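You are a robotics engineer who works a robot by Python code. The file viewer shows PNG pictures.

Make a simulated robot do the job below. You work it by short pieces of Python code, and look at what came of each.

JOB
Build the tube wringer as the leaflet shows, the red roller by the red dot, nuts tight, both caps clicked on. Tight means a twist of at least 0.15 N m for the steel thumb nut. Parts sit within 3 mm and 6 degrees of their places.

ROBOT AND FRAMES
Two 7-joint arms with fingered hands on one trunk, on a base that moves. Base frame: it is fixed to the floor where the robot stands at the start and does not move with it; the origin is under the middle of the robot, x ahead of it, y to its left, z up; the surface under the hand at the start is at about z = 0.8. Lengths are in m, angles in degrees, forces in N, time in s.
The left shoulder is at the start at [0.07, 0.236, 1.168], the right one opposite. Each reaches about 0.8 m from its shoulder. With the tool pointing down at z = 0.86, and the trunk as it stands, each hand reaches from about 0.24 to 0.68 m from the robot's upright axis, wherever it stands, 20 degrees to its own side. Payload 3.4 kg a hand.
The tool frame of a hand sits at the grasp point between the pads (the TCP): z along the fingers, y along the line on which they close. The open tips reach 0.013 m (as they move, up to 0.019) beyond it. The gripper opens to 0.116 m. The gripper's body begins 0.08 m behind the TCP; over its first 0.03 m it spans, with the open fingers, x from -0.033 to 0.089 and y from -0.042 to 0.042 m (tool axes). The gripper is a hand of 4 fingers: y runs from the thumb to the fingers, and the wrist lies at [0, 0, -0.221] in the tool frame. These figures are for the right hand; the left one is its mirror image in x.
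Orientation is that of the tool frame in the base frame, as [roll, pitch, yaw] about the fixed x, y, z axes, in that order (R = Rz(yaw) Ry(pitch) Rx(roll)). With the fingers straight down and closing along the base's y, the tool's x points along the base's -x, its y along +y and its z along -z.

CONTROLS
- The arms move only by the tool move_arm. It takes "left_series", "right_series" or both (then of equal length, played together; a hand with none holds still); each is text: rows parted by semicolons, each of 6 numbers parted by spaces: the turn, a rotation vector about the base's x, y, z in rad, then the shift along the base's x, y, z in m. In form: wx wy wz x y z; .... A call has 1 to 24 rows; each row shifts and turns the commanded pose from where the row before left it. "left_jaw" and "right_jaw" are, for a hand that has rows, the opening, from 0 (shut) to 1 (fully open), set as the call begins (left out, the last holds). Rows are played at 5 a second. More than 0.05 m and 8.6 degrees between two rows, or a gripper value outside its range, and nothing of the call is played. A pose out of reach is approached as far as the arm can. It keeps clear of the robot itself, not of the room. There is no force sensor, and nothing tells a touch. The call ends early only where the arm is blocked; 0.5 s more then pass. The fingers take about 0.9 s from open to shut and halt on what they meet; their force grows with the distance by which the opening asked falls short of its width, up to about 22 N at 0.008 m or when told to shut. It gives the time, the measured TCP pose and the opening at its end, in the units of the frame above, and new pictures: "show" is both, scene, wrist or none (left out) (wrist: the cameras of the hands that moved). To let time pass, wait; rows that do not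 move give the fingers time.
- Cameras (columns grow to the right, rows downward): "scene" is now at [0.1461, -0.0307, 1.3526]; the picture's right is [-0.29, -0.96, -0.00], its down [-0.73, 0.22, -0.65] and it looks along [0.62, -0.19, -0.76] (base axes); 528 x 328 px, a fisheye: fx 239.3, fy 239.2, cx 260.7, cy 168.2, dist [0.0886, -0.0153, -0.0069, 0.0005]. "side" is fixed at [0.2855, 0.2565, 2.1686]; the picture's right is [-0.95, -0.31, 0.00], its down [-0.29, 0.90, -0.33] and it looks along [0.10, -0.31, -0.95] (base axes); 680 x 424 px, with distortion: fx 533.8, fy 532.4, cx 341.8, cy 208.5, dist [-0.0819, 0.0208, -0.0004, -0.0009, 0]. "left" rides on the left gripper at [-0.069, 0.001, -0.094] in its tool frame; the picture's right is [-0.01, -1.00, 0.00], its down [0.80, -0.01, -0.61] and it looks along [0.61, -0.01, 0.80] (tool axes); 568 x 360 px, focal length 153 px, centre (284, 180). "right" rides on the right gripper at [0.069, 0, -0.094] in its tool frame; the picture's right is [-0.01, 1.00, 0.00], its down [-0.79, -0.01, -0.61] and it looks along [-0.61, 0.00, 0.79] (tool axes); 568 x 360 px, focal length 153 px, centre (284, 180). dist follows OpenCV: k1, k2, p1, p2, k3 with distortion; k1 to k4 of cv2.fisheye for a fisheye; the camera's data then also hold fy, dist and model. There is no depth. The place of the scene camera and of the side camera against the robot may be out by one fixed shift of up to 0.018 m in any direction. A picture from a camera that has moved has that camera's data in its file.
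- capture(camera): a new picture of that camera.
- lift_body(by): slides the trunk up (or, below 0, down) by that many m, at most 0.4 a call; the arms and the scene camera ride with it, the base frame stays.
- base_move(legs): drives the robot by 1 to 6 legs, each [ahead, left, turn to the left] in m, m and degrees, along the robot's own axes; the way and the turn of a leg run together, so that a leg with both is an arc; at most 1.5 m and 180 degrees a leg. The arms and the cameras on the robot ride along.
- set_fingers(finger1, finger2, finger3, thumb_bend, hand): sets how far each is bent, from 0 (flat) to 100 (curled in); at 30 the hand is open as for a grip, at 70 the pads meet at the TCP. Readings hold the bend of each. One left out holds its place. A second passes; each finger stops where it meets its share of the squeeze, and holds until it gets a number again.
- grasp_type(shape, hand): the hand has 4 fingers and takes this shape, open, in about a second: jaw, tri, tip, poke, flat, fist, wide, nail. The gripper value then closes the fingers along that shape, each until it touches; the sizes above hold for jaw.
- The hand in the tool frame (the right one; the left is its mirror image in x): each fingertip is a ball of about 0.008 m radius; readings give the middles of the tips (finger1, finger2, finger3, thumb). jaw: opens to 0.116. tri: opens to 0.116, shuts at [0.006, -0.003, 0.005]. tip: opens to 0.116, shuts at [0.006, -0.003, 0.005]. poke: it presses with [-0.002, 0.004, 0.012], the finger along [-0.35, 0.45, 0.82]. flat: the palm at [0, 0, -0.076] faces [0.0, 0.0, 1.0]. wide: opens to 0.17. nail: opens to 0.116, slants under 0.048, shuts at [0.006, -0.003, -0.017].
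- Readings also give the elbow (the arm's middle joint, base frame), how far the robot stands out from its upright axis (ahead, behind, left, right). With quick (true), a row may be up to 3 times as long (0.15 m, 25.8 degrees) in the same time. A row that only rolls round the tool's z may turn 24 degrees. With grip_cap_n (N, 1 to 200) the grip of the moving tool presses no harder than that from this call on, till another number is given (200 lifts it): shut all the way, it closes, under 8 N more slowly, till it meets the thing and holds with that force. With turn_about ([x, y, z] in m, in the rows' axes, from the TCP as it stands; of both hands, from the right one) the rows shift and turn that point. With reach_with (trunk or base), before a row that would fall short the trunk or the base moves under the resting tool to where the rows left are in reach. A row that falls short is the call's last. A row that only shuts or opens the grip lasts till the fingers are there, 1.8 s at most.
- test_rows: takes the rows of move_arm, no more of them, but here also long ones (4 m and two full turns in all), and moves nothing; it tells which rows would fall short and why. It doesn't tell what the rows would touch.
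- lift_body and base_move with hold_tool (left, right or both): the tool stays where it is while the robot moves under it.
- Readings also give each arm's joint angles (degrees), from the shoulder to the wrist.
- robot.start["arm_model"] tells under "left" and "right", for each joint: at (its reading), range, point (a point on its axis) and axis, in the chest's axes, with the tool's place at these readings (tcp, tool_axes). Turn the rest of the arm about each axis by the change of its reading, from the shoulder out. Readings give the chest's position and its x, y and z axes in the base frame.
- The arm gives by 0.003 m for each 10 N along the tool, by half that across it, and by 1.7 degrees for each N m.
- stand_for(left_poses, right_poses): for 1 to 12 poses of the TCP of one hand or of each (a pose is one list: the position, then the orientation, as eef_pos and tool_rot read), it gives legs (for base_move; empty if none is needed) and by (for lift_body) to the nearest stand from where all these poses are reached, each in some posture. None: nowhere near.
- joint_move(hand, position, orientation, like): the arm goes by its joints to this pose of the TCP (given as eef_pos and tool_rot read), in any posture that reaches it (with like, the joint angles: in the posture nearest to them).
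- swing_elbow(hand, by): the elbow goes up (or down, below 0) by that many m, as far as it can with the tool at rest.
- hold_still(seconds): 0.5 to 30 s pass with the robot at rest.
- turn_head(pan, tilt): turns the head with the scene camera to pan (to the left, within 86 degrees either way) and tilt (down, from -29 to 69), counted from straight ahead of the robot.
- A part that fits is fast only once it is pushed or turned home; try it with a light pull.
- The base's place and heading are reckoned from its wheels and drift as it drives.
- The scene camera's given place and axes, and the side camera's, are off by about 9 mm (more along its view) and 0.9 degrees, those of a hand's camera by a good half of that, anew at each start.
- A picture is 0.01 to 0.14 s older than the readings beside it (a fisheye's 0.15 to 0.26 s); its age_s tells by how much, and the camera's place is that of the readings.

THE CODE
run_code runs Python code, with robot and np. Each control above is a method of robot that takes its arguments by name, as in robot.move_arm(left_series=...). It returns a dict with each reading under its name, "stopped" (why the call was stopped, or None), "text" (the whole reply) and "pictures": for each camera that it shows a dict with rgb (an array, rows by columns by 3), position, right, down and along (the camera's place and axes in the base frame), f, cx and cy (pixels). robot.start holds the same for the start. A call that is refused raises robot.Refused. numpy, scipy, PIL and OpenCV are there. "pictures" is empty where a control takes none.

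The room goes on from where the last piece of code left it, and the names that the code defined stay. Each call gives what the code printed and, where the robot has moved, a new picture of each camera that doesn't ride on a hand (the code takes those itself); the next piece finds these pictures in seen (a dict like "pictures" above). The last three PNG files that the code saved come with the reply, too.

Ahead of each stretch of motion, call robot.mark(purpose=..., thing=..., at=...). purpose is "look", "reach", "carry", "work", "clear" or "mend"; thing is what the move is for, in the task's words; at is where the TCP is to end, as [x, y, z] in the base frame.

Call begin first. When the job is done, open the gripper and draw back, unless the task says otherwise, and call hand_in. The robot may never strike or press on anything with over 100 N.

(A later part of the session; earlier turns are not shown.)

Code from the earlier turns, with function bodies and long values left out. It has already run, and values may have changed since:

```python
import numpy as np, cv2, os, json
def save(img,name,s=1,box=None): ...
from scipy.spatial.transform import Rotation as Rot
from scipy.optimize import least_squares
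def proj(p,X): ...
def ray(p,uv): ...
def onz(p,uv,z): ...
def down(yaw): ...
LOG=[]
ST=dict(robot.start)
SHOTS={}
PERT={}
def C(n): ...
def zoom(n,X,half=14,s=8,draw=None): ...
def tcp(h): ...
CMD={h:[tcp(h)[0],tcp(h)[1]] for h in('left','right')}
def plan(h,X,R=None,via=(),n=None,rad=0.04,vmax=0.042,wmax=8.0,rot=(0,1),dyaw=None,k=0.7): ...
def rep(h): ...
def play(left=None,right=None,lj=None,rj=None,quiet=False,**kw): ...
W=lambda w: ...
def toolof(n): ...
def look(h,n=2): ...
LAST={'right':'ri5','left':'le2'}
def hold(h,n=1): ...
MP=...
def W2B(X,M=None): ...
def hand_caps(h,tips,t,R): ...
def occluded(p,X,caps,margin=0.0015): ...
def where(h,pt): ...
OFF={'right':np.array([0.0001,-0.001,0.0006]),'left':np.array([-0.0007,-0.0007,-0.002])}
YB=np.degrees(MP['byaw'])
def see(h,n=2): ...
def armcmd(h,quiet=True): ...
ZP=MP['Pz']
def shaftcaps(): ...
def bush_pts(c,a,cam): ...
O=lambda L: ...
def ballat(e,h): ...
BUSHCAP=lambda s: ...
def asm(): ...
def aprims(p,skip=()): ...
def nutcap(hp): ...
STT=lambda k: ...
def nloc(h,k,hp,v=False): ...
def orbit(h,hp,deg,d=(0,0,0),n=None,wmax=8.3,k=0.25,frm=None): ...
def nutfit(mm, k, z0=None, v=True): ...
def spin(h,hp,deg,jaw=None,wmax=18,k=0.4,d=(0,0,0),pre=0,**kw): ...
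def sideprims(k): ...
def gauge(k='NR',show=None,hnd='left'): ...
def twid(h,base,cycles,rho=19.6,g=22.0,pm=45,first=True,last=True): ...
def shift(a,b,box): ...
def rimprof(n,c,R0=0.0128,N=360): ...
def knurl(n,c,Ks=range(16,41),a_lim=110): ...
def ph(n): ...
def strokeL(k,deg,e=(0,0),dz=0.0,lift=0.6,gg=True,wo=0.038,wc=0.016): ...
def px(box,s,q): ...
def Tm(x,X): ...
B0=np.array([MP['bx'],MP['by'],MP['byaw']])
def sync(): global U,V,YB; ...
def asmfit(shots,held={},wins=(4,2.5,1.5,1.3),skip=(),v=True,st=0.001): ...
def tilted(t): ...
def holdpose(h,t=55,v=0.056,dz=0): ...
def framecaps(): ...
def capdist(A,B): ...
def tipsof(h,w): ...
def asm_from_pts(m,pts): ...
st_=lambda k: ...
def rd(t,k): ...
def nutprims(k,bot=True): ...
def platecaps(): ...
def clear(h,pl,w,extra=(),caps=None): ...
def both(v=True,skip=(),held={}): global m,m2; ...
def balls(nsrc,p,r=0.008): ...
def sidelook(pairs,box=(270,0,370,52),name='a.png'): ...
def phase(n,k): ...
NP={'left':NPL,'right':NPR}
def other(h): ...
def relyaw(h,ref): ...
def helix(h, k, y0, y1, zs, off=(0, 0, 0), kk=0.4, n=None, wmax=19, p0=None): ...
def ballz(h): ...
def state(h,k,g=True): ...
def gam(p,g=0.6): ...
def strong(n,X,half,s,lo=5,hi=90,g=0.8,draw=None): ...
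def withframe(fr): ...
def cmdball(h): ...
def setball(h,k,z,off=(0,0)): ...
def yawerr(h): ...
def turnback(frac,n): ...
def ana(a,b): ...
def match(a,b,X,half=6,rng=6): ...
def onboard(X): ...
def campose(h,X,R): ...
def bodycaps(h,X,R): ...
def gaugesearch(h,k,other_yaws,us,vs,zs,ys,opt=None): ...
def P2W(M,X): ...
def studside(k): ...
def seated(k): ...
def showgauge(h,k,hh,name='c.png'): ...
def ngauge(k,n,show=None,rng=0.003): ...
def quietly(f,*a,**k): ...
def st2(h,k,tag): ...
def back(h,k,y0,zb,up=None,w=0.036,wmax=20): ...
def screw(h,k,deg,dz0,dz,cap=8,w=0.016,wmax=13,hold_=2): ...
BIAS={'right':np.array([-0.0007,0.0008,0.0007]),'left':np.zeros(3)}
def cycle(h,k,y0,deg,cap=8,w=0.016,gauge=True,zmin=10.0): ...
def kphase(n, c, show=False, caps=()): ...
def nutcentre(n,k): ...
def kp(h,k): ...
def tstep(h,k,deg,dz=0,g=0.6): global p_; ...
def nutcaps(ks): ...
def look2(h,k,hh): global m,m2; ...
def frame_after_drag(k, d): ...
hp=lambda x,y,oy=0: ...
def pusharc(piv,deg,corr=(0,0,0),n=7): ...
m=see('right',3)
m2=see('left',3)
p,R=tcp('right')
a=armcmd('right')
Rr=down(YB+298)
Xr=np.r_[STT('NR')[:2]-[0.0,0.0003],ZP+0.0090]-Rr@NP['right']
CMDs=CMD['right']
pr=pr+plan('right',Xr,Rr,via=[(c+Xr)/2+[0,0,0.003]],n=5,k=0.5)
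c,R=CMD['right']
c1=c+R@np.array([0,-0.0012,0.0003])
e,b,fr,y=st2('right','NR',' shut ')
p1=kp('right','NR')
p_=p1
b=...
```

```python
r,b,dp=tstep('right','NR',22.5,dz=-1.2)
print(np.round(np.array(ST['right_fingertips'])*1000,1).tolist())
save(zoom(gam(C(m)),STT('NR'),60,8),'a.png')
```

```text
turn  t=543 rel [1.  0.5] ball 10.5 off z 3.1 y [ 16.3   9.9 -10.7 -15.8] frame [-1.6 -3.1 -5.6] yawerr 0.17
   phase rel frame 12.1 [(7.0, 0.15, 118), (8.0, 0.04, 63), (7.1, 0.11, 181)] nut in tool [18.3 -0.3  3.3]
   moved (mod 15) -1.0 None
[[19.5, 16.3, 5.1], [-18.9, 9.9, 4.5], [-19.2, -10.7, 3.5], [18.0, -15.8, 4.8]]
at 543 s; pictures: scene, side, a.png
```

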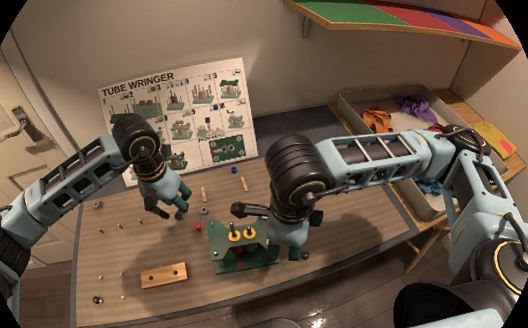

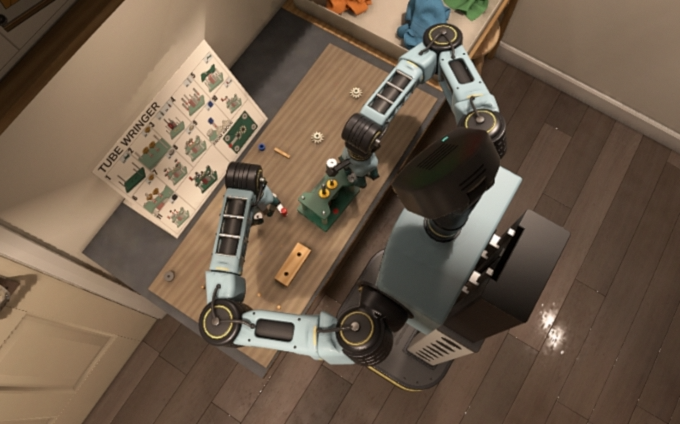

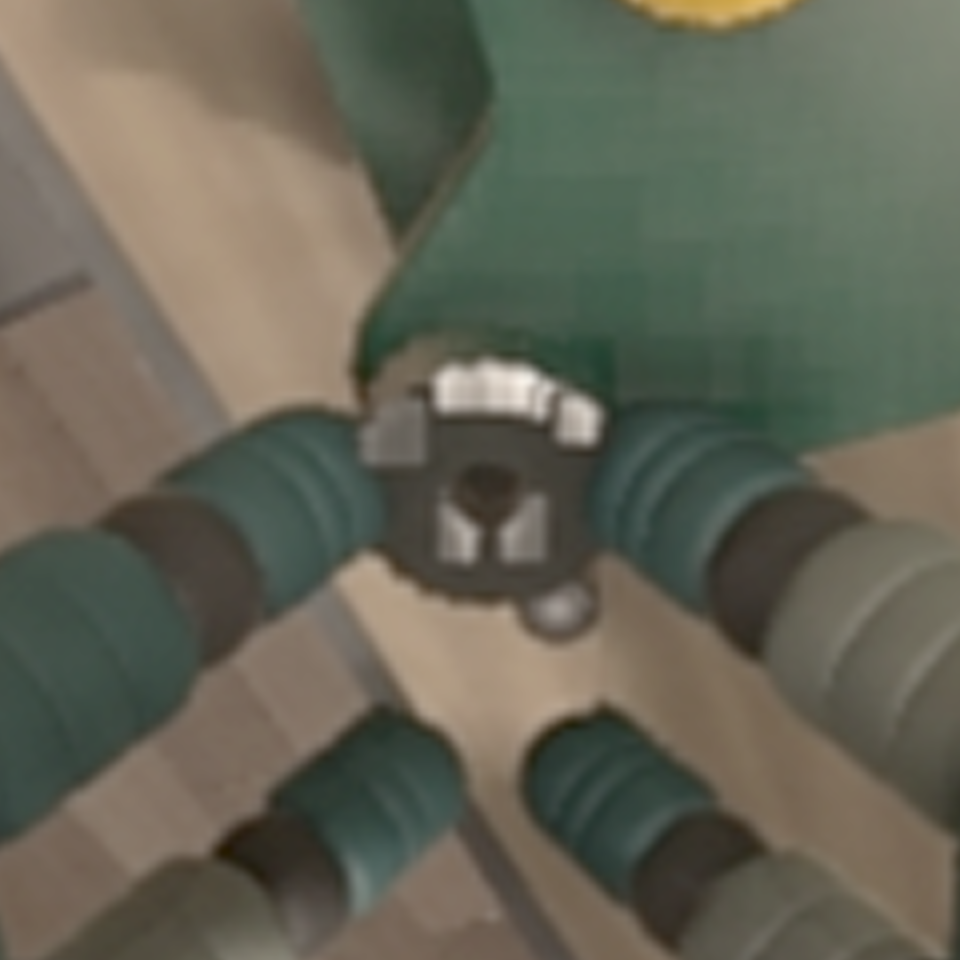

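```python
ref1=look('right',8)
save(gam(C(ref1))['rgb'],'a.png',2)
print(yawerr('right'))
import re
# finger readings in earlier grips, by cap and asked opening
capn={'left':None,'right':None}; jaw={}
for a,tx in LOG[-140:]:
    for h in('left','right'):
        if h+'_series' in a:
            if 'grip_cap_n' in a: capn[h]=a['grip_cap_n']
            if h+'_jaw' in a: jaw[h]=a[h+'_jaw']*116
            if h in jaw and jaw[h]<24:
                l=[x for x in tx.split('\n') if x.startswith(h+'_fingertips')]
                t=re.search(r'time[^0-9]*([0-9.]+)',tx).group(1)
                if l:
                    F=np.array(eval(l[0][l[0].index('[['):l[0].index(']]')+2]))*1000
                    print(t,h,'cap',capn[h],'ask %.0f'%jaw[h],F[:,1].round(1),F[:,2].round(1))
```

```text
rot err cam [ 0.06 -0.27  0.17] read [ 0.12 -0.34  0.11]
156.6 left cap None ask 19 [ 18.1   7.3  -5.8 -17.6] [4.1 0.7 0.9 3.9]
165.9 right cap None ask 0 [ 22.9  23.5 -22.7 -23.2] [-16.9 -16.9 -16.9 -16.9]
182.5 left cap None ask 19 [ 17.8  14.9 -14.7 -18.4] [4.7 4.6 4.1 4.9]
186.1 left cap None ask 19 [ 17.8  14.9 -14.7 -18.4] [4.7 4.6 4.1 4.9]
197.5 left cap None ask 19 [ 17.8  14.9 -14.7 -18.4] [4.7 4.6 4.1 4.9]
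199.1 left cap None ask 19 [ 17.8  14.9 -14.7 -18.4] [4.7 4.6 4.1 4.9]
201.3 left cap None ask 19 [ 17.8  14.9 -14.7 -18.4] [4.7 4.6 4.1 4.9]
201.3 right cap None ask 19 [ 14.3  14.8 -14.1 -14.1] [4.7 4.2 3.4 4. ]
202.7 left cap None ask 19 [ 17.8  14.9 -14.7 -18.4] [4.7 4.6 4.1 4.9]
205.2 left cap None ask 19 [ 17.8  14.9 -14.7 -18.4] [4.7 4.6 4.1 4.9]
211.6 right cap 7 ask 19 [ 19.   12.5 -12.  -16.6] [5.3 3.2 2.7 4.3]
216.4 right cap 7 ask 19 [ 19.   11.4 -12.  -16.3] [5.3 2.8 2.7 5.3]
218.4 right cap 7 ask 19 [ 19.   15.1 -15.4 -17.7] [5.3 2.2 2.4 5.6]
220.5 left cap 7 ask 19 [ 17.9  11.8 -13.2 -17.6] [3.5 3.  2.6 4. ]
220.5 right cap 7 ask 19 [ 19.   13.5 -13.8 -16.7] [5.3 2.9 3.  4.5]
221.7 left cap 7 ask 19 [ 19.5  13.5 -14.3 -17.6] [5.  2.2 3.4 4. ]
221.7 right cap 7 ask 19 [ 18.    9.1  -8.4 -17.2] [3.8 1.8 2.1 4.5]
229.1 left cap 7 ask 19 [ 19.5  13.5 -13.8 -18.5] [5.  2.2 4.1 3.7]
230.9 left cap 7 ask 19 [ 19.5  13.5 -13.8 -18.5] [5.  2.2 4.1 3.7]
232.6 left cap 7 ask 19 [ 19.5  13.5 -13.8 -18.5] [5.  2.2 4.1 3.7]
233.9 left cap 7 ask 19 [ 20.1  15.2 -15.2 -17.8] [5.7 4.5 4.7 5.2]
233.9 right cap 7 ask 19 [ 14.3  19.5 -19.5 -15.8] [3.6 5.2 4.5 3.8]
237.2 left cap 200 ask 16 [ 17.5   7.3  -7.7 -17.7] [4.3 0.7 0.5 4. ]
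241.5 left cap 200 ask 16 [ 17.5   7.3  -7.3 -18.5] [4.3 0.7 1.3 4.5]
251.5 left cap 200 ask 16 [ 18.1   5.3  -7.9 -18.4] [4.6 1.4 1.2 4. ]
251.5 right cap 7 ask 19 [ 17.1  17.7 -16.5 -17.1] [4.2 4.7 5.4 5.1]
261.5 left cap 200 ask 16 [ 17.1   7.2  -6.  -18.4] [4.8 1.  1.4 3.5]
285.1 left cap 200 ask 16 [ 18.2   7.1  -6.6 -16.8] [3.8 0.2 0.  4.3]
295.0 left cap 200 ask 16 [ 17.7   5.1  -7.2 -16.8] [ 2.9  0.2 -0.2  3.5]
304.6 left cap 200 ask 16 [ 16.7   6.2  -6.2 -16.5] [ 3.7 -0.3 -0.1  3.3]
314.3 left cap 200 ask 16 [ 17.8   8.   -6.6 -17.9] [4.  1.8 1.3 3.9]
324.4 left cap 200 ask 16 [ 14.6  15.5 -16.1 -16.3] [4.8 5.4 5.3 4.9]
333.9 left cap 200 ask 16 [ 17.2  21.8 -15.5 -15.8] [6.1 5.3 4.2 5.6]
343.8 left cap 200 ask 16 [ 11.8  15.8  -5.4 -16. ] [2.7 6.  1.3 4.4]
345.2 left cap 200 ask 16 [ 16.1  15.8 -16.8 -16. ] [4.8 6.  5.7 4.4]
352.0 right cap 12 ask 18 [ 17.1  19.4 -19.3 -16.8] [5.4 5.6 5.4 4.3]
355.1 right cap 200 ask 18 [ 17.1  17.3 -16.8 -16.8] [5.4 4.9 5.3 4.3]
362.7 right cap 200 ask 16 [ 16.5  15.4 -15.1 -17.4] [3.8 4.3 3.7 3.7]
365.9 right cap 10 ask 18 [ 10.3   7.7  -8.8 -13.2] [1.6 1.8 1.9 2.3]
370.2 right cap 10 ask 18 [ 14.7  14.3 -13.8 -16.2] [4.  3.9 4.2 3.4]
378.8 right cap 7 ask 16 [ 14.3  13.7 -12.3 -14.3] [2.8 3.6 4.2 3.8]
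382.1 right cap 200 ask 12 [ 2.6 -0.7 -7.9 -5.7] [-4.  -1.3  3.6  0.3]
383.2 right cap 200 ask 12 [ 14.   14.4 -14.2 -14.2] [5.2 4.2 5.  5.1]
383.7 right cap 7 ask 12 [ 14.   14.4 -14.2 -14.2] [5.2 4.2 5.  5.1]
387.7 right cap 7 ask 12 [ 18.2  14.4 -14.2 -17.3] [4.5 4.2 5.  5.4]
392.2 right cap 7 ask 12 [ 17.8  14.4 -14.2 -15.5] [6.2 4.2 5.  5.1]
393.4 right cap 7 ask 12 [ 17.8  14.4 -14.2 -16.6] [6.2 4.2 5.  4.3]
394.5 right cap 200 ask 8 [ 13.5   6.3  -1.9 -15. ] [ 3.   2.1 -0.1  3.6]
396.1 right cap 200 ask 8 [ 2.3  7.2  0.  -5.6] [-0.2  2.6 -0.7 -0.5]
397.3 right cap 200 ask 8 [ 11.1  11.6 -10.8 -11.7] [4.2 4.7 3.8 4. ]
411.9 left cap 7 ask 18 [ 18.8   9.8  -9.2 -17.3] [3.9 1.8 1.1 3.9]
411.9 right cap 7 ask 18 [ 19.5   8.3  -7.9 -17.2] [3.7 1.2 1.4 4.4]
413.3 left cap 7 ask 18 [ 19.9  13.5 -13.2 -17.7] [4.6 2.7 3.5 4.6]
413.3 right cap 7 ask 18 [ 19.5   8.3  -8.7 -17.2] [3.7 1.2 2.7 4.4]
416.8 left cap 7 ask 18 [ 19.9  12.6 -10.4 -17.7] [4.6 2.9 2.9 4.6]
416.8 right cap 7 ask 18 [ 18.6   8.3  -7.4 -17.2] [3.5 1.2 0.6 4.4]
418.4 right cap 7 ask 18 [ 19.5  12.4 -11.9 -17.7] [4.9 2.5 2.7 5.1]
419.7 right cap 7 ask 18 [ 19.5  10.  -10.1 -17.8] [4.9 2.  2.  4.1]
421.7 right cap 7 ask 18 [ 19.5  13.1 -12.6 -18. ] [4.9 3.1 3.4 4.8]
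427.0 right cap 7 ask 18 [ 18.1  12.3 -12.6 -19.3] [4.5 3.  3.4 4.5]
435.7 right cap 8 ask 16 [ 18.6   6.8  -7.6 -18.1] [4.2 1.4 1.1 4.1]
442.8 right cap 8 ask 16 [ 17.6   6.7  -6.7 -18.4] [3.6 0.8 0.3 4. ]
449.9 right cap 8 ask 16 [ 17.2   6.6  -8.4 -18.5] [5.1 1.5 1.2 5.1]
450.7 left cap 7 ask 13 [ 17.3   8.6  -7.2 -16.8] [4.8 1.6 1.6 4.3]
457.7 right cap 8 ask 16 [ 16.2  15.  -14.4 -17.3] [4.9 4.  4.  4.8]
464.7 right cap 8 ask 16 [ 17.1   9.5 -10.1 -16.3] [3.6 2.2 2.  4.3]
472.2 right cap 8 ask 16 [ 15.8  14.6 -12.7 -15.3] [3.6 4.  4.1 5.3]
480.1 right cap 7 ask 17 [ 17.7  14.8 -13.8 -17. ] [5.2 4.1 4.3 4.3]
491.0 right cap 7 ask 17 [ 16.8  16.3 -14.9 -16.9] [4.  3.9 3.6 4.7]
496.3 right cap 13 ask 12 [ 15.2   8.7  -8.1 -15.1] [3.7 1.6 2.5 3.9]
499.8 right cap 13 ask 12 [ 16.9  10.9 -12.3 -14.4] [5.5 4.  3.4 4.8]
501.7 right cap 13 ask 12 [ 15.3   9.1  -8.7 -14.4] [4.8 2.5 2.7 4.8]
504.2 right cap 13 ask 12 [ 13.9   7.8  -8.9 -13.9] [4.3 4.1 3.1 4.2]
509.4 right cap 13 ask 12 [ 15.6   6.8  -6.6 -14.8] [3.7 1.4 1.  3.8]
510.9 right cap 13 ask 12 [ 15.6   6.3  -6.7 -16.1] [3.7 2.4 2.  5.3]
512.3 right cap 13 ask 12 [ 14.8   9.   -9.1 -15. ] [5.1 2.7 3.2 5.7]
514.2 right cap 13 ask 12 [ 16.3   9.8 -10.4 -15. ] [5.1 3.6 3.3 5.7]
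516.0 right cap 13 ask 12 [ 16.3  10.9 -11.5 -15. ] [5.1 4.4 3.6 5.7]
517.3 right cap 13 ask 12 [ 15.1  10.9 -12.  -14.1] [4.9 4.4 4.5 5.3]
519.4 right cap 13 ask 12 [ 15.1  11.9 -12.9 -14.1] [6.  3.9 5.4 5.3]
527.7 right cap 13 ask 12 [ 12.7  13.9 -14.  -13.9] [3.8 3.7 4.1 5.5]
530.2 right cap 13 ask 12 [ 13.6  13.9 -14.  -14.4] [5.3 3.7 4.1 3.8]
531.2 right cap 13 ask 17 [ 17.2  16.6 -16.8 -16.6] [4.4 4.4 4.3 4.6]
533.8 right cap 13 ask 3 [ 6.2  7.6 -6.  -8.5] [2.8 3.7 3.  3.6]
535.8 right cap 13 ask 3 [  8.    8.8  -7.  -11.5] [3.4 3.8 4.5 5.5]
537.1 right cap 13 ask 0 [ 1.1  5.2 -4.  -5.1] [1.6 3.4 3.2 3.2]
541.0 right cap 13 ask 12 [ 14.9   3.6  -5.3 -15.6] [4.2 0.6 1.4 2.9]
542.6 right cap 13 ask 12 [ 16.3   9.9 -10.7 -15.8] [5.1 4.5 3.5 4.8]
at 543 s; pictures: a.png
```

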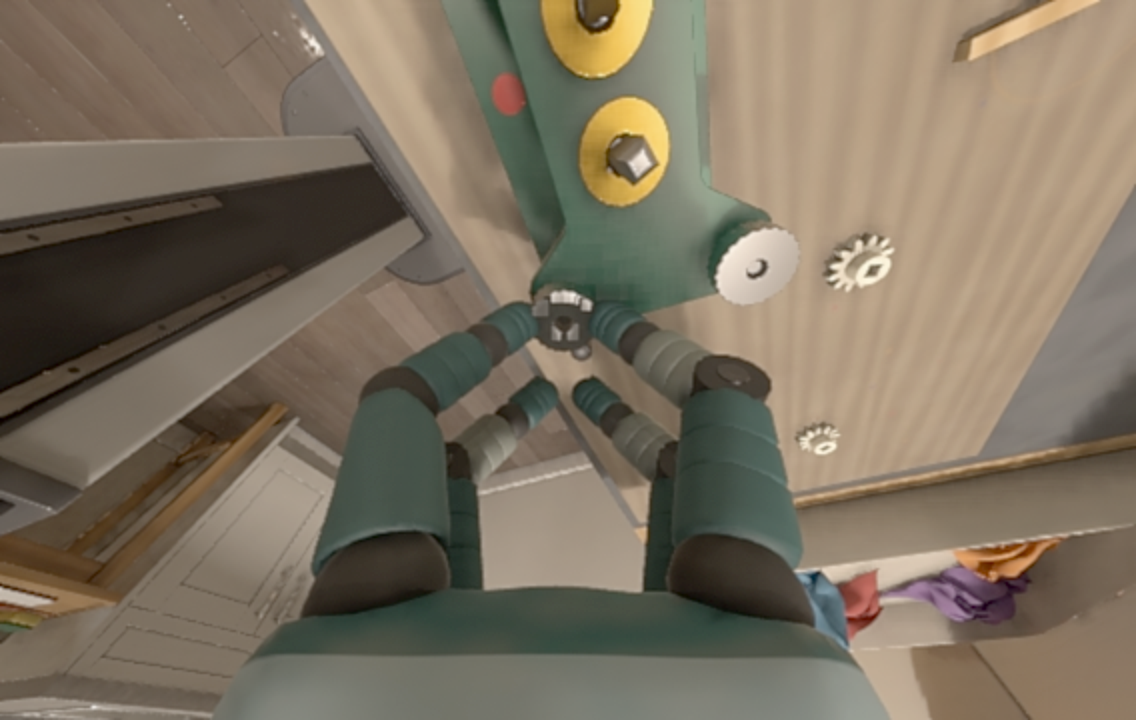

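```python
def springback(a,b,show=True):
    pa=C(a); A=cv2.cvtColor(SHOTS[a]['rgb'].astype(np.uint8),cv2.COLOR_RGB2GRAY).astype(np.float32); B=cv2.cvtColor(SHOTS[b]['rgb'].astype(np.uint8),cv2.COLOR_RGB2GRAY).astype(np.float32)
    h=SHOTS[a]['cam']; t,R=toolof(a); own=hand_caps(h,tipsof(h,0.012),t,R)+hand_caps(h,tipsof(h,0.036),t,R)
    pts=cv2.goodFeaturesToTrack(A,400,0.003,7,blockSize=7)[:,0]
    q,s,e=cv2.calcOpticalFlowPyrLK(np.clip(A,0,255).astype(np.uint8),np.clip(B,0,255).astype(np.uint8),pts[:,None],None,winSize=(17,17),maxLevel=1,criteria=(3,60,0.001)); q=q[:,0]
    Xb=onz(pa,pts,0.8088); d=ray(pa,pts); ub=(Xb[:,:2]-B0[:2])@np.array([np.cos(B0[2]),np.sin(B0[2])])
    X=np.where((ub>-0.09)[:,None]&(d[:,2]<-0.15)[:,None],Xb,pa['position']+d*np.minimum(2.0,pa['position'][2]/np.maximum(1e-3,-d[:,2]))[:,None])
    Xf=W2B(onz(pa,pts,ZP)); Xg=W2B(onz(pa,pts,0.8244)); onframe=((np.abs(Xf[:,0])<0.062)&(np.abs(Xf[:,1])<0.085))|((np.abs(Xg[:,0])<0.06)&(np.abs(Xg[:,1])<0.085))
    P=pa['position']+d*0.3; ok=(s[:,0]==1)&~onframe&~occluded(pa,P,own,0.008)&~((pts[:,1]>280)&(np.abs(pts[:,0]-284)<195))&(pts.min(1)>9)&(pts[:,0]<558)&(pts[:,1]<350)
    pts,q,X=pts[ok],q[ok],X[ok]
    def f(x):
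        p=dict(pa); Q=Rot.from_rotvec(x[3:]).as_matrix(); p['position']=t+x[:3]+Q@(pa['position']-t)
        for k in('right','down','along'): p[k]=Q@pa[k]
        return (proj(p,X)-q).ravel()
    r=least_squares(f,np.zeros(6),loss='cauchy',f_scale=0.08,x_scale=0.001); e=np.abs(r.fun).reshape(-1,2).max(1)
    print('n',len(pts),'inl',(e<0.2).sum(),'shift mm',(r.x[:3]*1000).round(2),'turn deg',np.degrees(r.x[3:]).round(3),'-> twist %.3f Nm'%(-np.degrees(r.x[5])/1.7))
    if show:
        im=cv2.resize(gam(pa)['rgb'],None,fx=2,fy=2)
        for u,v,ee in zip(pts,q,e): cv2.arrowedLine(im,tuple(int(z) for z in u*2),tuple(int(z) for z in u*2+(v-u)*20),(0,255,0) if ee<0.2 else (255,0,0),1)
        save(im,'a.png')
    return r.x
p0_,R0_=tcp('right')
quietly(play,right=hold('right',2),rj=W(0.034),quiet=True)
ref2=look('right',8); springback(ref1,ref2)
p1_,R1_=tcp('right'); print((p1_-p0_)*1000,np.degrees(Rot.from_matrix(R1_@R0_.T).as_rotvec()))
st2('right','NR',' open '); p1=kp('right','NR')
```

```text
n 109 inl 56 shift mm [-0.76 -0.92 -1.03] turn deg [-0.198  0.127 -0.106] -> twist 0.063 Nm
[-0.9 -2.  -0.3] [-0.2394  0.1808 -0.1   ]
 open  t=544 rel [ 1.2 -1.9] ball 10.1 off z 2.2 y [ 25.   25.3 -24.5 -24.4] frame [-1.5 -2.2 -6.2] yawerr 0.13
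   phase rel frame 11.2 [(5.8, 0.13, 140), (4.4, 0.06, 47), (5.6, 0.11, 188)] nut in tool [19.4 -0.3  2.3]
at 544 s; pictures: scene, side, a.png
```

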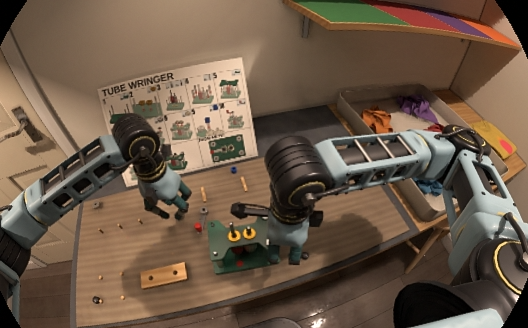

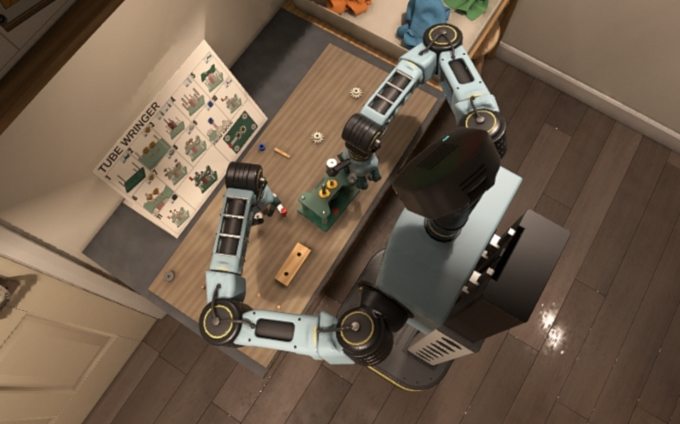

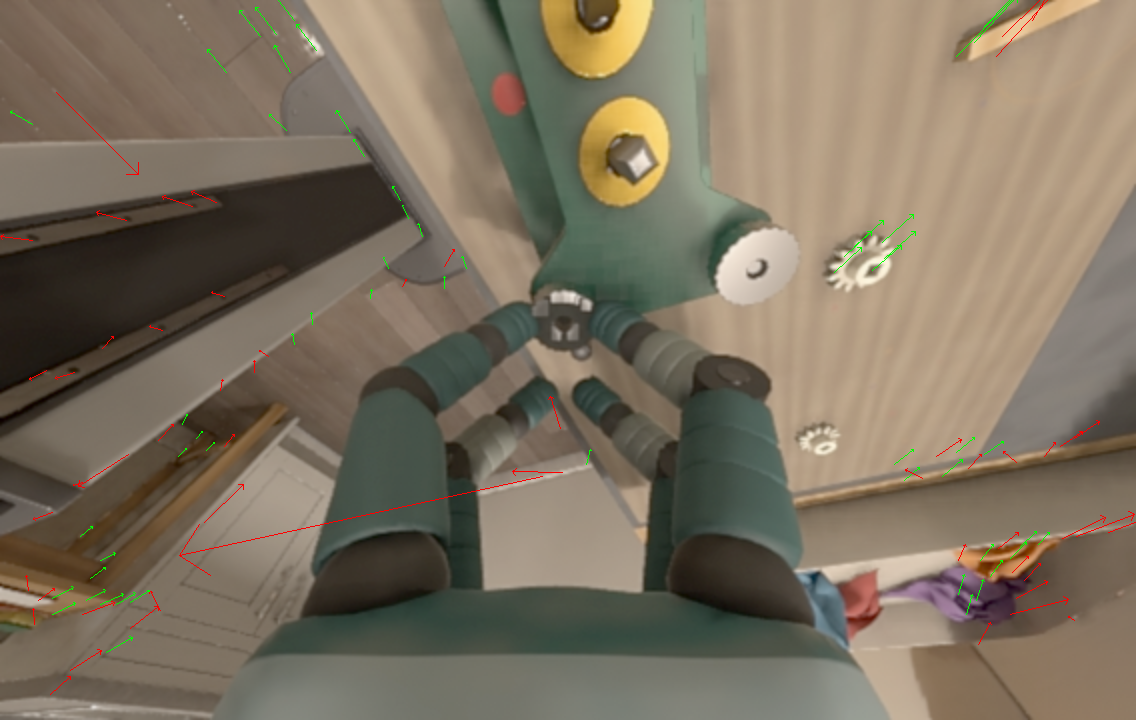

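```python
p_=p1
c,R=CMD['right']; e=where('right',NP['right'])-STT('NR'); c1=c-np.r_[0.6*e[:2],0]+[0,0,0.0008]
quietly(play,right=[(c1,R)]*3+orbit('right',NP['right'],-22.5,(0,0,-1.2),frm=(c1,R)),rj=W(0.011),grip_cap_n=19,quiet=True)
ref1=look('right',6)
e,b,fr,y=st2('right','NR',' shut '); p1=kp('right','NR'); print('moved',(p_-p1+2)%15-2,ST['stopped']); p_=p1
print(np.round(np.array(ST['right_fingertips'])*1000,1).tolist(), yawerr('right'))
save(zoom(gam(C(m)),STT('NR'),60,8),'a.png')
```

```text
shut  t=546 rel [-0.7  1.5] ball 10.5 off z 3.0 y [ 16.5   5.4  -6.  -12.6] frame [-1.3 -3.6 -6. ] yawerr 0.33
   phase rel frame 3.7 [(13.4, 0.15, 107), (12.8, 0.08, 36), (13.3, 0.13, 143)] nut in tool [18.3  1.9  2.8]
moved 7.448784990943992 None
[[18.9, 16.5, 4.7], [-18.3, 5.4, 2.6], [-18.3, -6.0, 2.4], [18.1, -12.6, 4.4]] rot err cam [ 0.11 -0.31  0.33] read [ 0.1  -0.17  0.31]
at 546 s; pictures: scene, side, a.png
```

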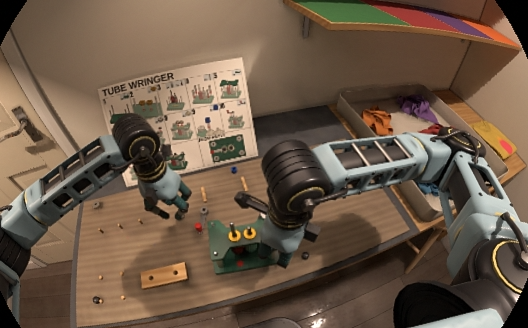

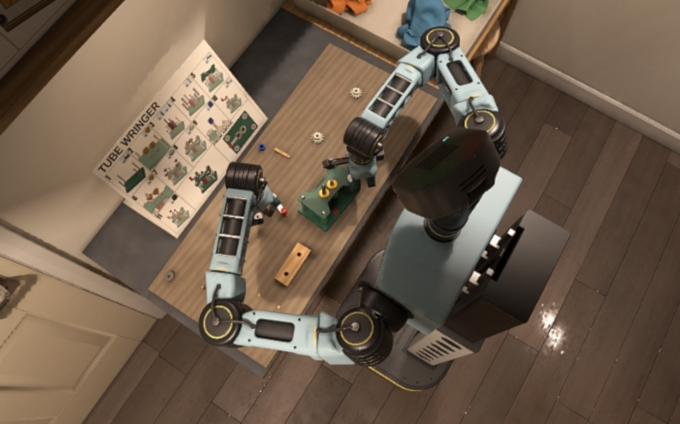

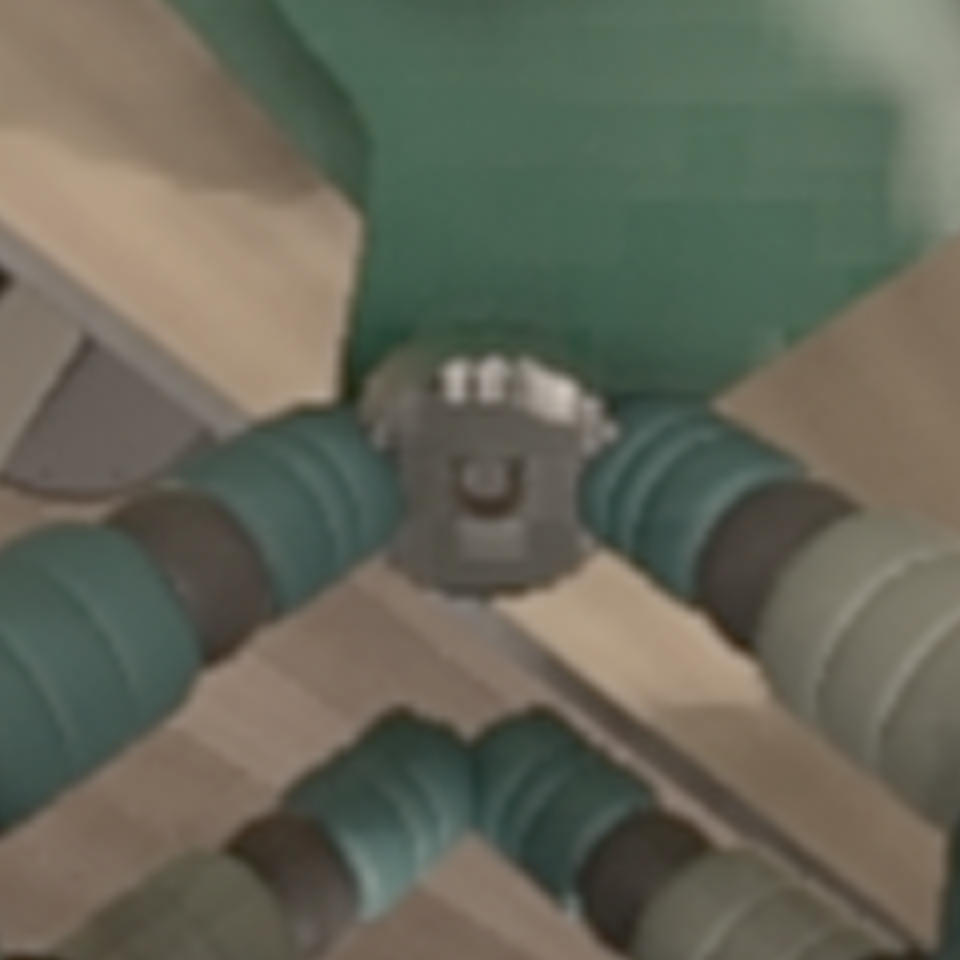

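```python
r,b,dp=tstep('right','NR',11,dz=0,g=0.4)
print(np.round(np.array(ST['right_fingertips'])*1000,1).tolist(), yawerr('right'))
save(zoom(gam(C(m)),STT('NR'),60,8),'a.png')
```

```text
turn  t=548 rel [0.3 1.4] ball 9.8 off z 2.2 y [ 16.5   8.8  -9.  -14.3] frame [-1.7 -3.2 -6. ] yawerr 0.37
   phase rel frame 7.4 [(1.8, 0.16, 114), (2.9, 0.14, 29), (2.0, 0.16, 143)] nut in tool [18.6  1.1  2. ]
   moved (mod 15) 11.3 None
[[18.9, 16.5, 4.7], [-18.3, 8.8, 3.5], [-19.1, -9.0, 2.4], [18.2, -14.3, 4.2]] rot err cam [ 0.22 -0.41  0.37] read [ 0.13 -0.38  0.41]
at 548 s; pictures: scene, side, a.png
```

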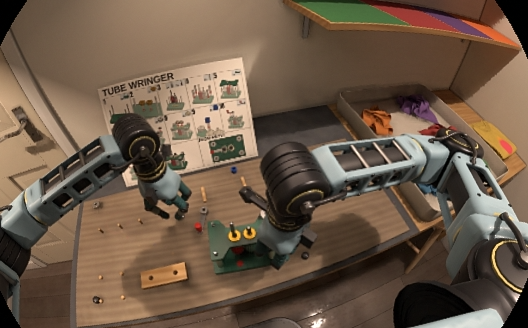

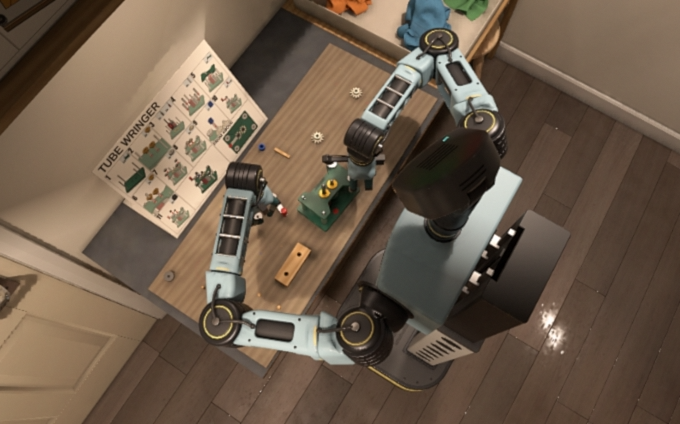

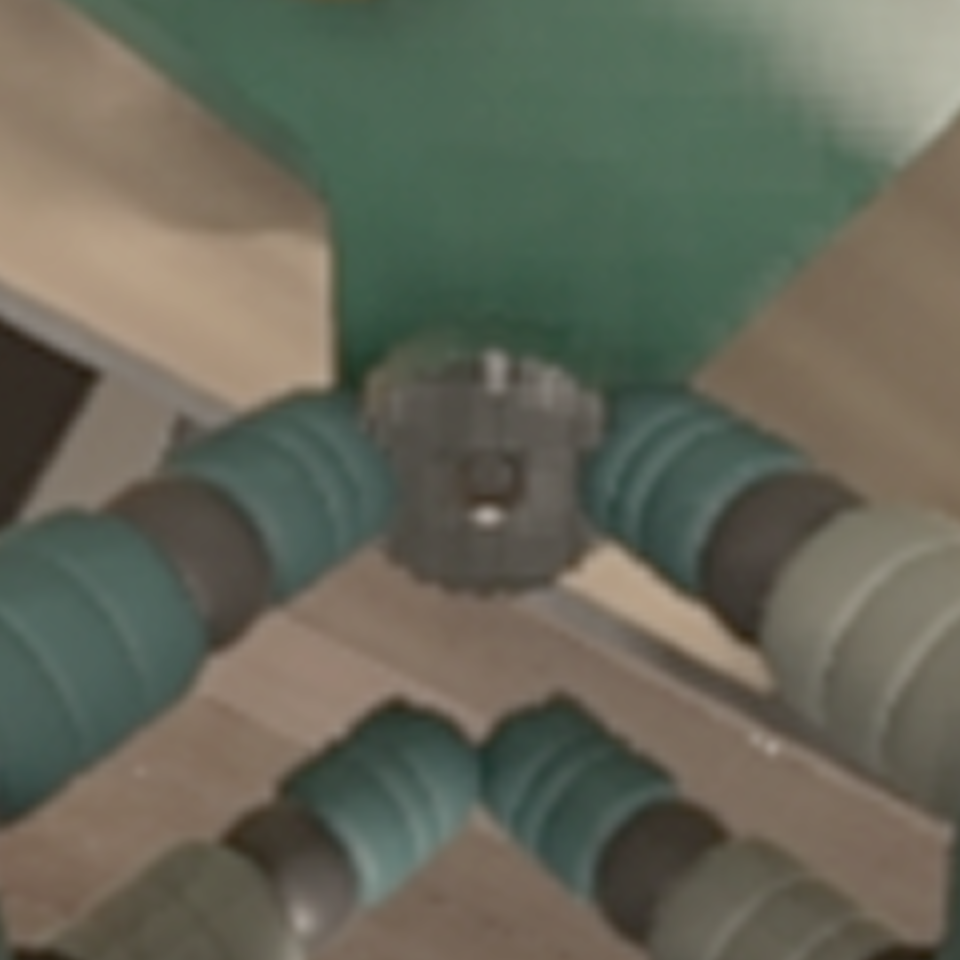

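```python
r,b,dp=tstep('right','NR',24,dz=0,g=0.4)
print(np.round(np.array(ST['right_fingertips'])*1000,1).tolist(), yawerr('right'),relyaw('right',200))
save(zoom(gam(C(m)),STT('NR'),60,8),'a.png')
```

```text
turn  t=550 rel [-4.8 -0.8] ball 10.6 off z 2.0 y [ 14.8   5.2  -6.2 -14.6] frame [-1.1 -2.9 -6.2] yawerr 0.12
   phase rel frame 5.1 [(13.8, 0.09, 32), (0.5, 0.17, 11), (14.5, 0.1, 44)] nut in tool [24.6  0.8  1.9]
   moved (mod 15) 2.4 None
[[19.3, 14.8, 3.9], [-18.4, 5.2, 2.0], [-19.2, -6.2, 2.4], [19.0, -14.6, 2.9]] rot err cam [-0.11 -0.37  0.12] read [-0.04 -0.5   0.21] 195.94419983122884
at 550 s; pictures: scene, side, a.png
```

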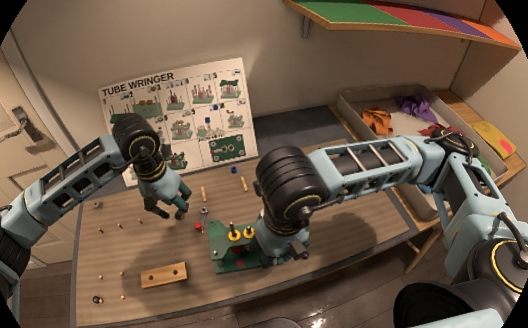

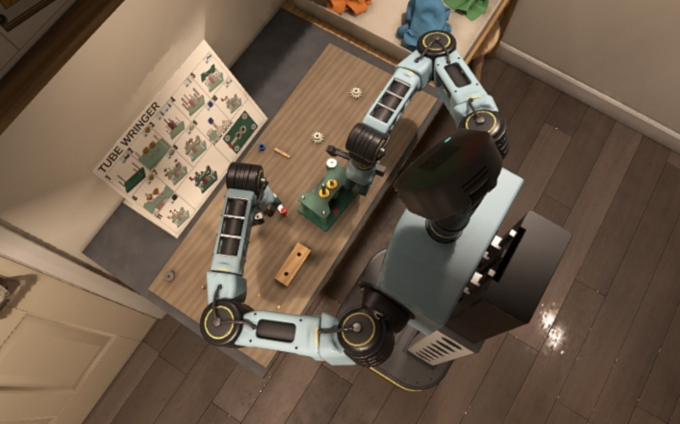

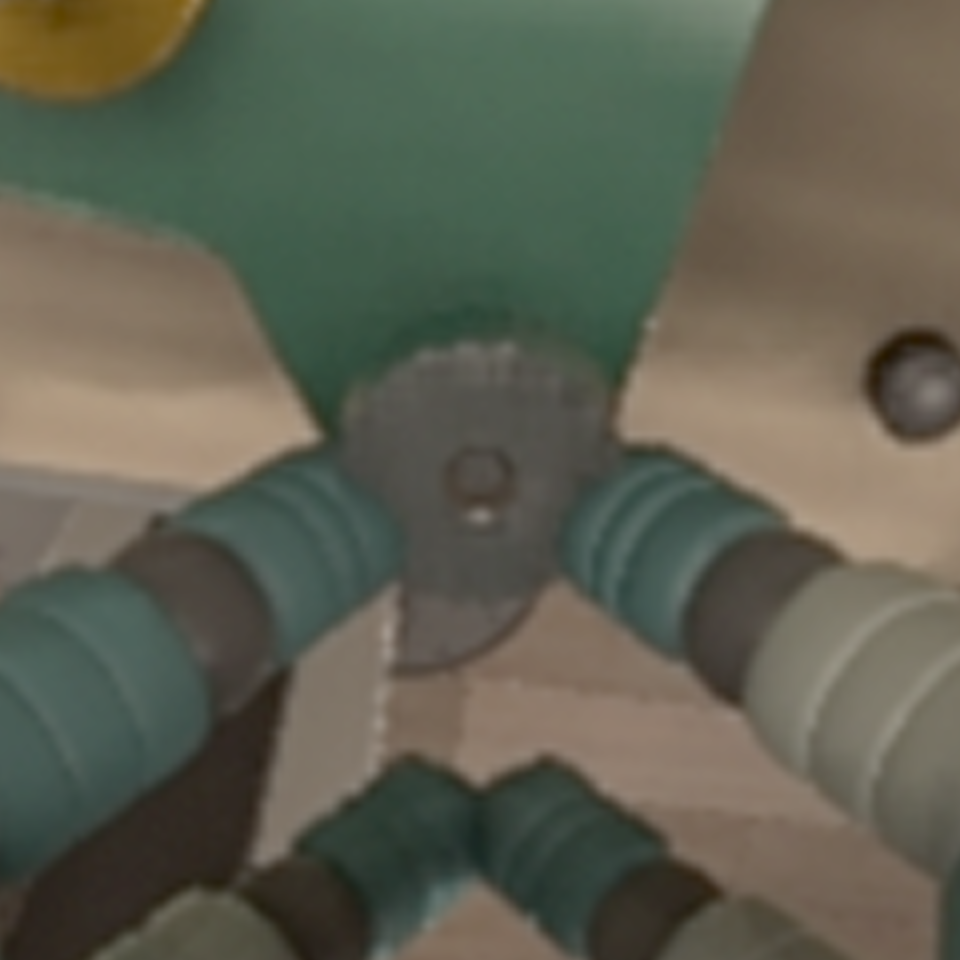

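```python
rep('right'); print(OFF['right']*1000, armcmd('right')-CMD['right'][0]); print(LOG[-1][1][:1500])
ref1=look('right',6)
for i in range(3):
    m=see('right',6); PERT[m]=PERT.get(LAST['right'],np.zeros(6)); kp('right','NR')
save(strong(m,STT('NR'),40,12,lo=10,hi=110),'a.png')
```

```text
right t=549.6 [ 0.4016 -0.2341  0.9114] yaw 175.6 err mm [-2.8  1.   1.9] deg [-0.  -0.5  0.2] w 0.0114 q [67, 46, -78, 142, -104, 99, -7] chest z 1.1686
[-4.0522  0.7369  2.0154] [-0.0002 -0.0006 -0.0005]
time: 549.6
left_eef_pos: [0.6178, -0.0857, 0.888]
left_tool_rot: [-179.8, 0.0, 148.6]
left_gripper_width: 0.0129
left_shape: jaw
left_bend: [66.0, 66.0, 66.0, 66.0]
left_fingertips: [[-0.0196, 0.0146, 0.0051], [0.0191, 0.014, 0.0046], [0.0198, -0.0144, 0.0042], [-0.0191, -0.014, 0.0053]]
left_joint angles: [71.2, 30.2, -78.2, 98.5, -105.5, 94.2, -41.6]
left_elbow: [0.535, 0.207, 1.0938]
right_eef_pos: [0.4016, -0.2341, 0.9114]
right_tool_rot: [-180.0, -0.5, -4.4]
right_gripper_width: 0.0114
right_shape: jaw
right_bend: [65.0, 72.0, 72.0, 66.0]
right_fingertips: [[0.0193, 0.0148, 0.0039], [-0.0184, 0.0052, 0.002], [-0.0192, -0.0062, 0.0024], [0.019, -0.0146, 0.0029]]
right_joint angles: [67.0, 46.4, -78.2, 141.5, -104.5, 98.9, -7.1]
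right_elbow: [0.3073, -0.5227, 1.0937]
right joints allow a turn about the tool's z of: [180.0, -160.0]
trunk travel left (down, up): [-0.676, 0.264]
robot x, y, heading: [0.1526, -0.0573, -13.8]
stands out: [0.553, 0.263, 0.416, 0.481]
chest position: [0.1546, -0.0579, 1.1686]
chest axes: [[0.9712, -0.2383, -0.0008], [0.2383, 0.9712, -0.0001], [0.0008, -0.0001, 1.0]]
head pan, tilt: [-16.9, 49.6]
   phase rel frame 4.7 [(13.3, 0.09, 33), (0.4, 0.17, 11), (14.1, 0.1, 45)] nut in tool [25.   0.7  0.9]
   phase rel frame 4.9 [(13.6, 0.09, 34), (0.4, 0.19, 12), (14.3, 0.11, 47)] nut in tool [25.   0.6  0.9]
   phase rel frame 4.8 [(13.3, 0.1, 35), (0.6, 0.18, 12), (14.2, 0.11, 48)] nut in tool [25.   0.7  0.9]
at 550 s; pictures: scene, side, a.png
```

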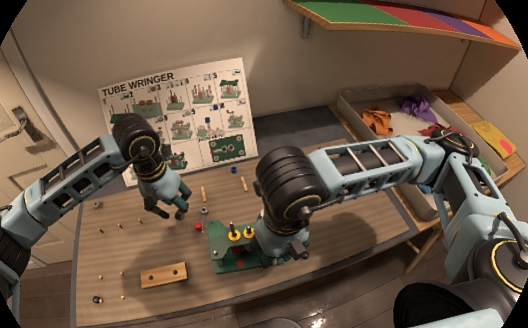

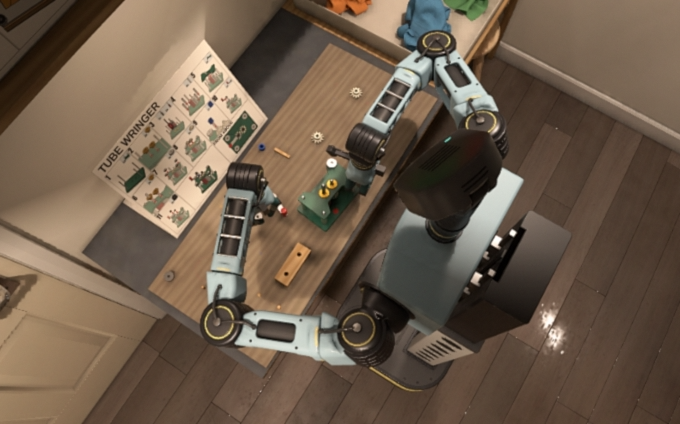

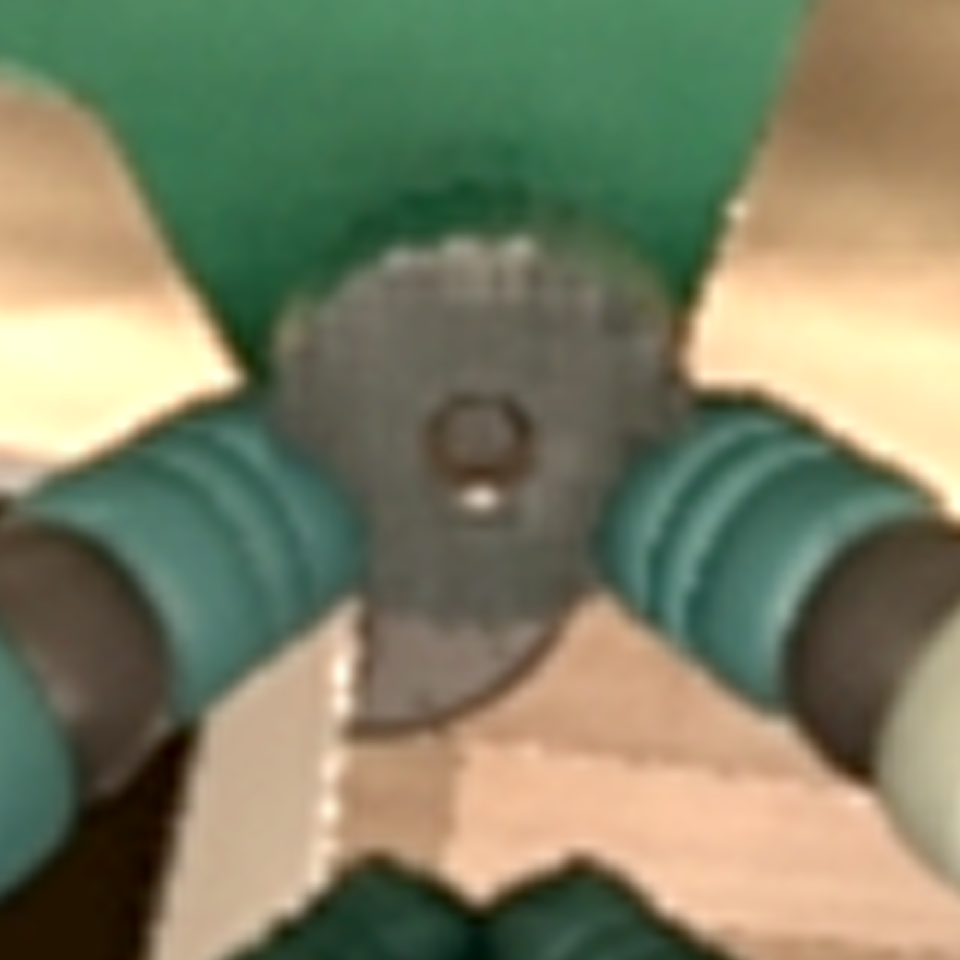

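```python
BIAS['right']=np.array([0.0,-0.0003,0.0006])
back('right','NR',248,9.0,up=11.0,w=0.034,wmax=14)
e,b,fr,y=st2('right','NR',' open '); p_=kp('right','NR')
save(strong(m,STT('NR'),40,12,lo=10,hi=140),'a.png')
```

```text
open  t=552 rel [-4.4 -4.3] ball 8.4 off z -0.4 y [ 27.7  25.2 -25.4 -26.3] frame [ 1.5 -2.9 -4.3] yawerr -0.16
   phase rel frame 3.7 [(14.8, 0.18, 132), (0.6, 0.11, 55), (15.0, 0.16, 188)] nut in tool [24.5  3.2  1.1]
at 552 s; pictures: scene, side, a.png
```

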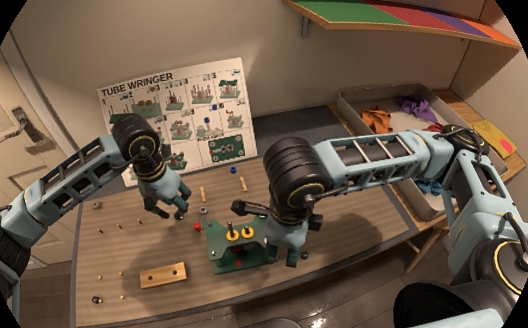

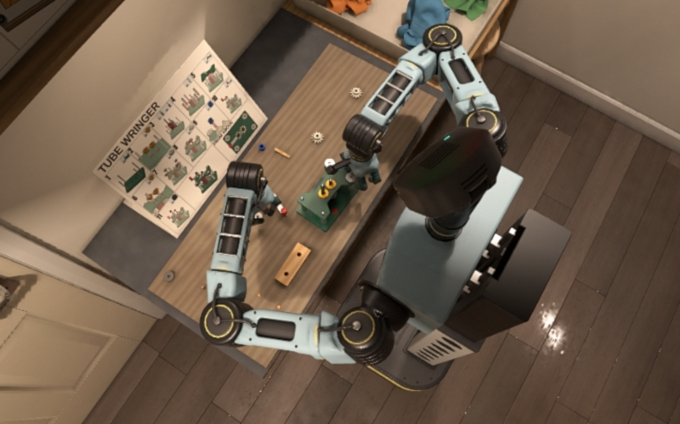

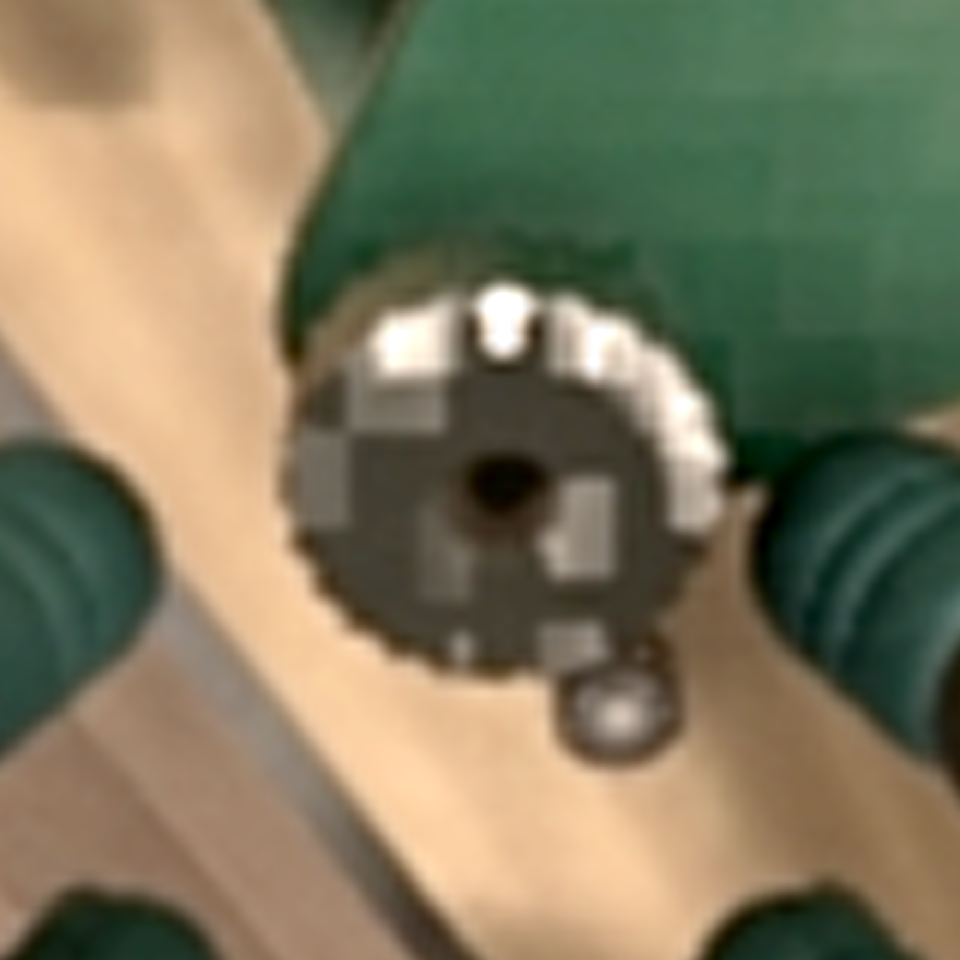

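```python
c,R=CMD['right']; e=where('right',NP['right'])-STT('NR'); print(OFF['right']*1000)
X=c-np.r_[0.85*e[:2],0]+[0,0,0.0008]
quietly(play,right=[(c+[0,0,0.003],R),(X+[0,0,0.002],R),(X,R)],quiet=True)
e,b,fr,y=st2('right','NR',' open '); p_=kp('right','NR')
save(strong(m,STT('NR'),40,12,lo=10,hi=140),'a.png')
```

```text
[-1.4691 -4.4889 -0.411 ]
 open  t=553 rel [-0.4  1.7] ball 9.5 off z -0.2 y [ 25.2  25.2 -25.4 -26.3] frame [ 2.1 -1.8 -4. ] yawerr 0.17
   phase rel frame 4.2 [(0.9, 0.06, 145), (0.7, 0.1, 40), (0.8, 0.07, 186)] nut in tool [17.5  2.2  2.2]
at 553 s; pictures: scene, side, a.png
```

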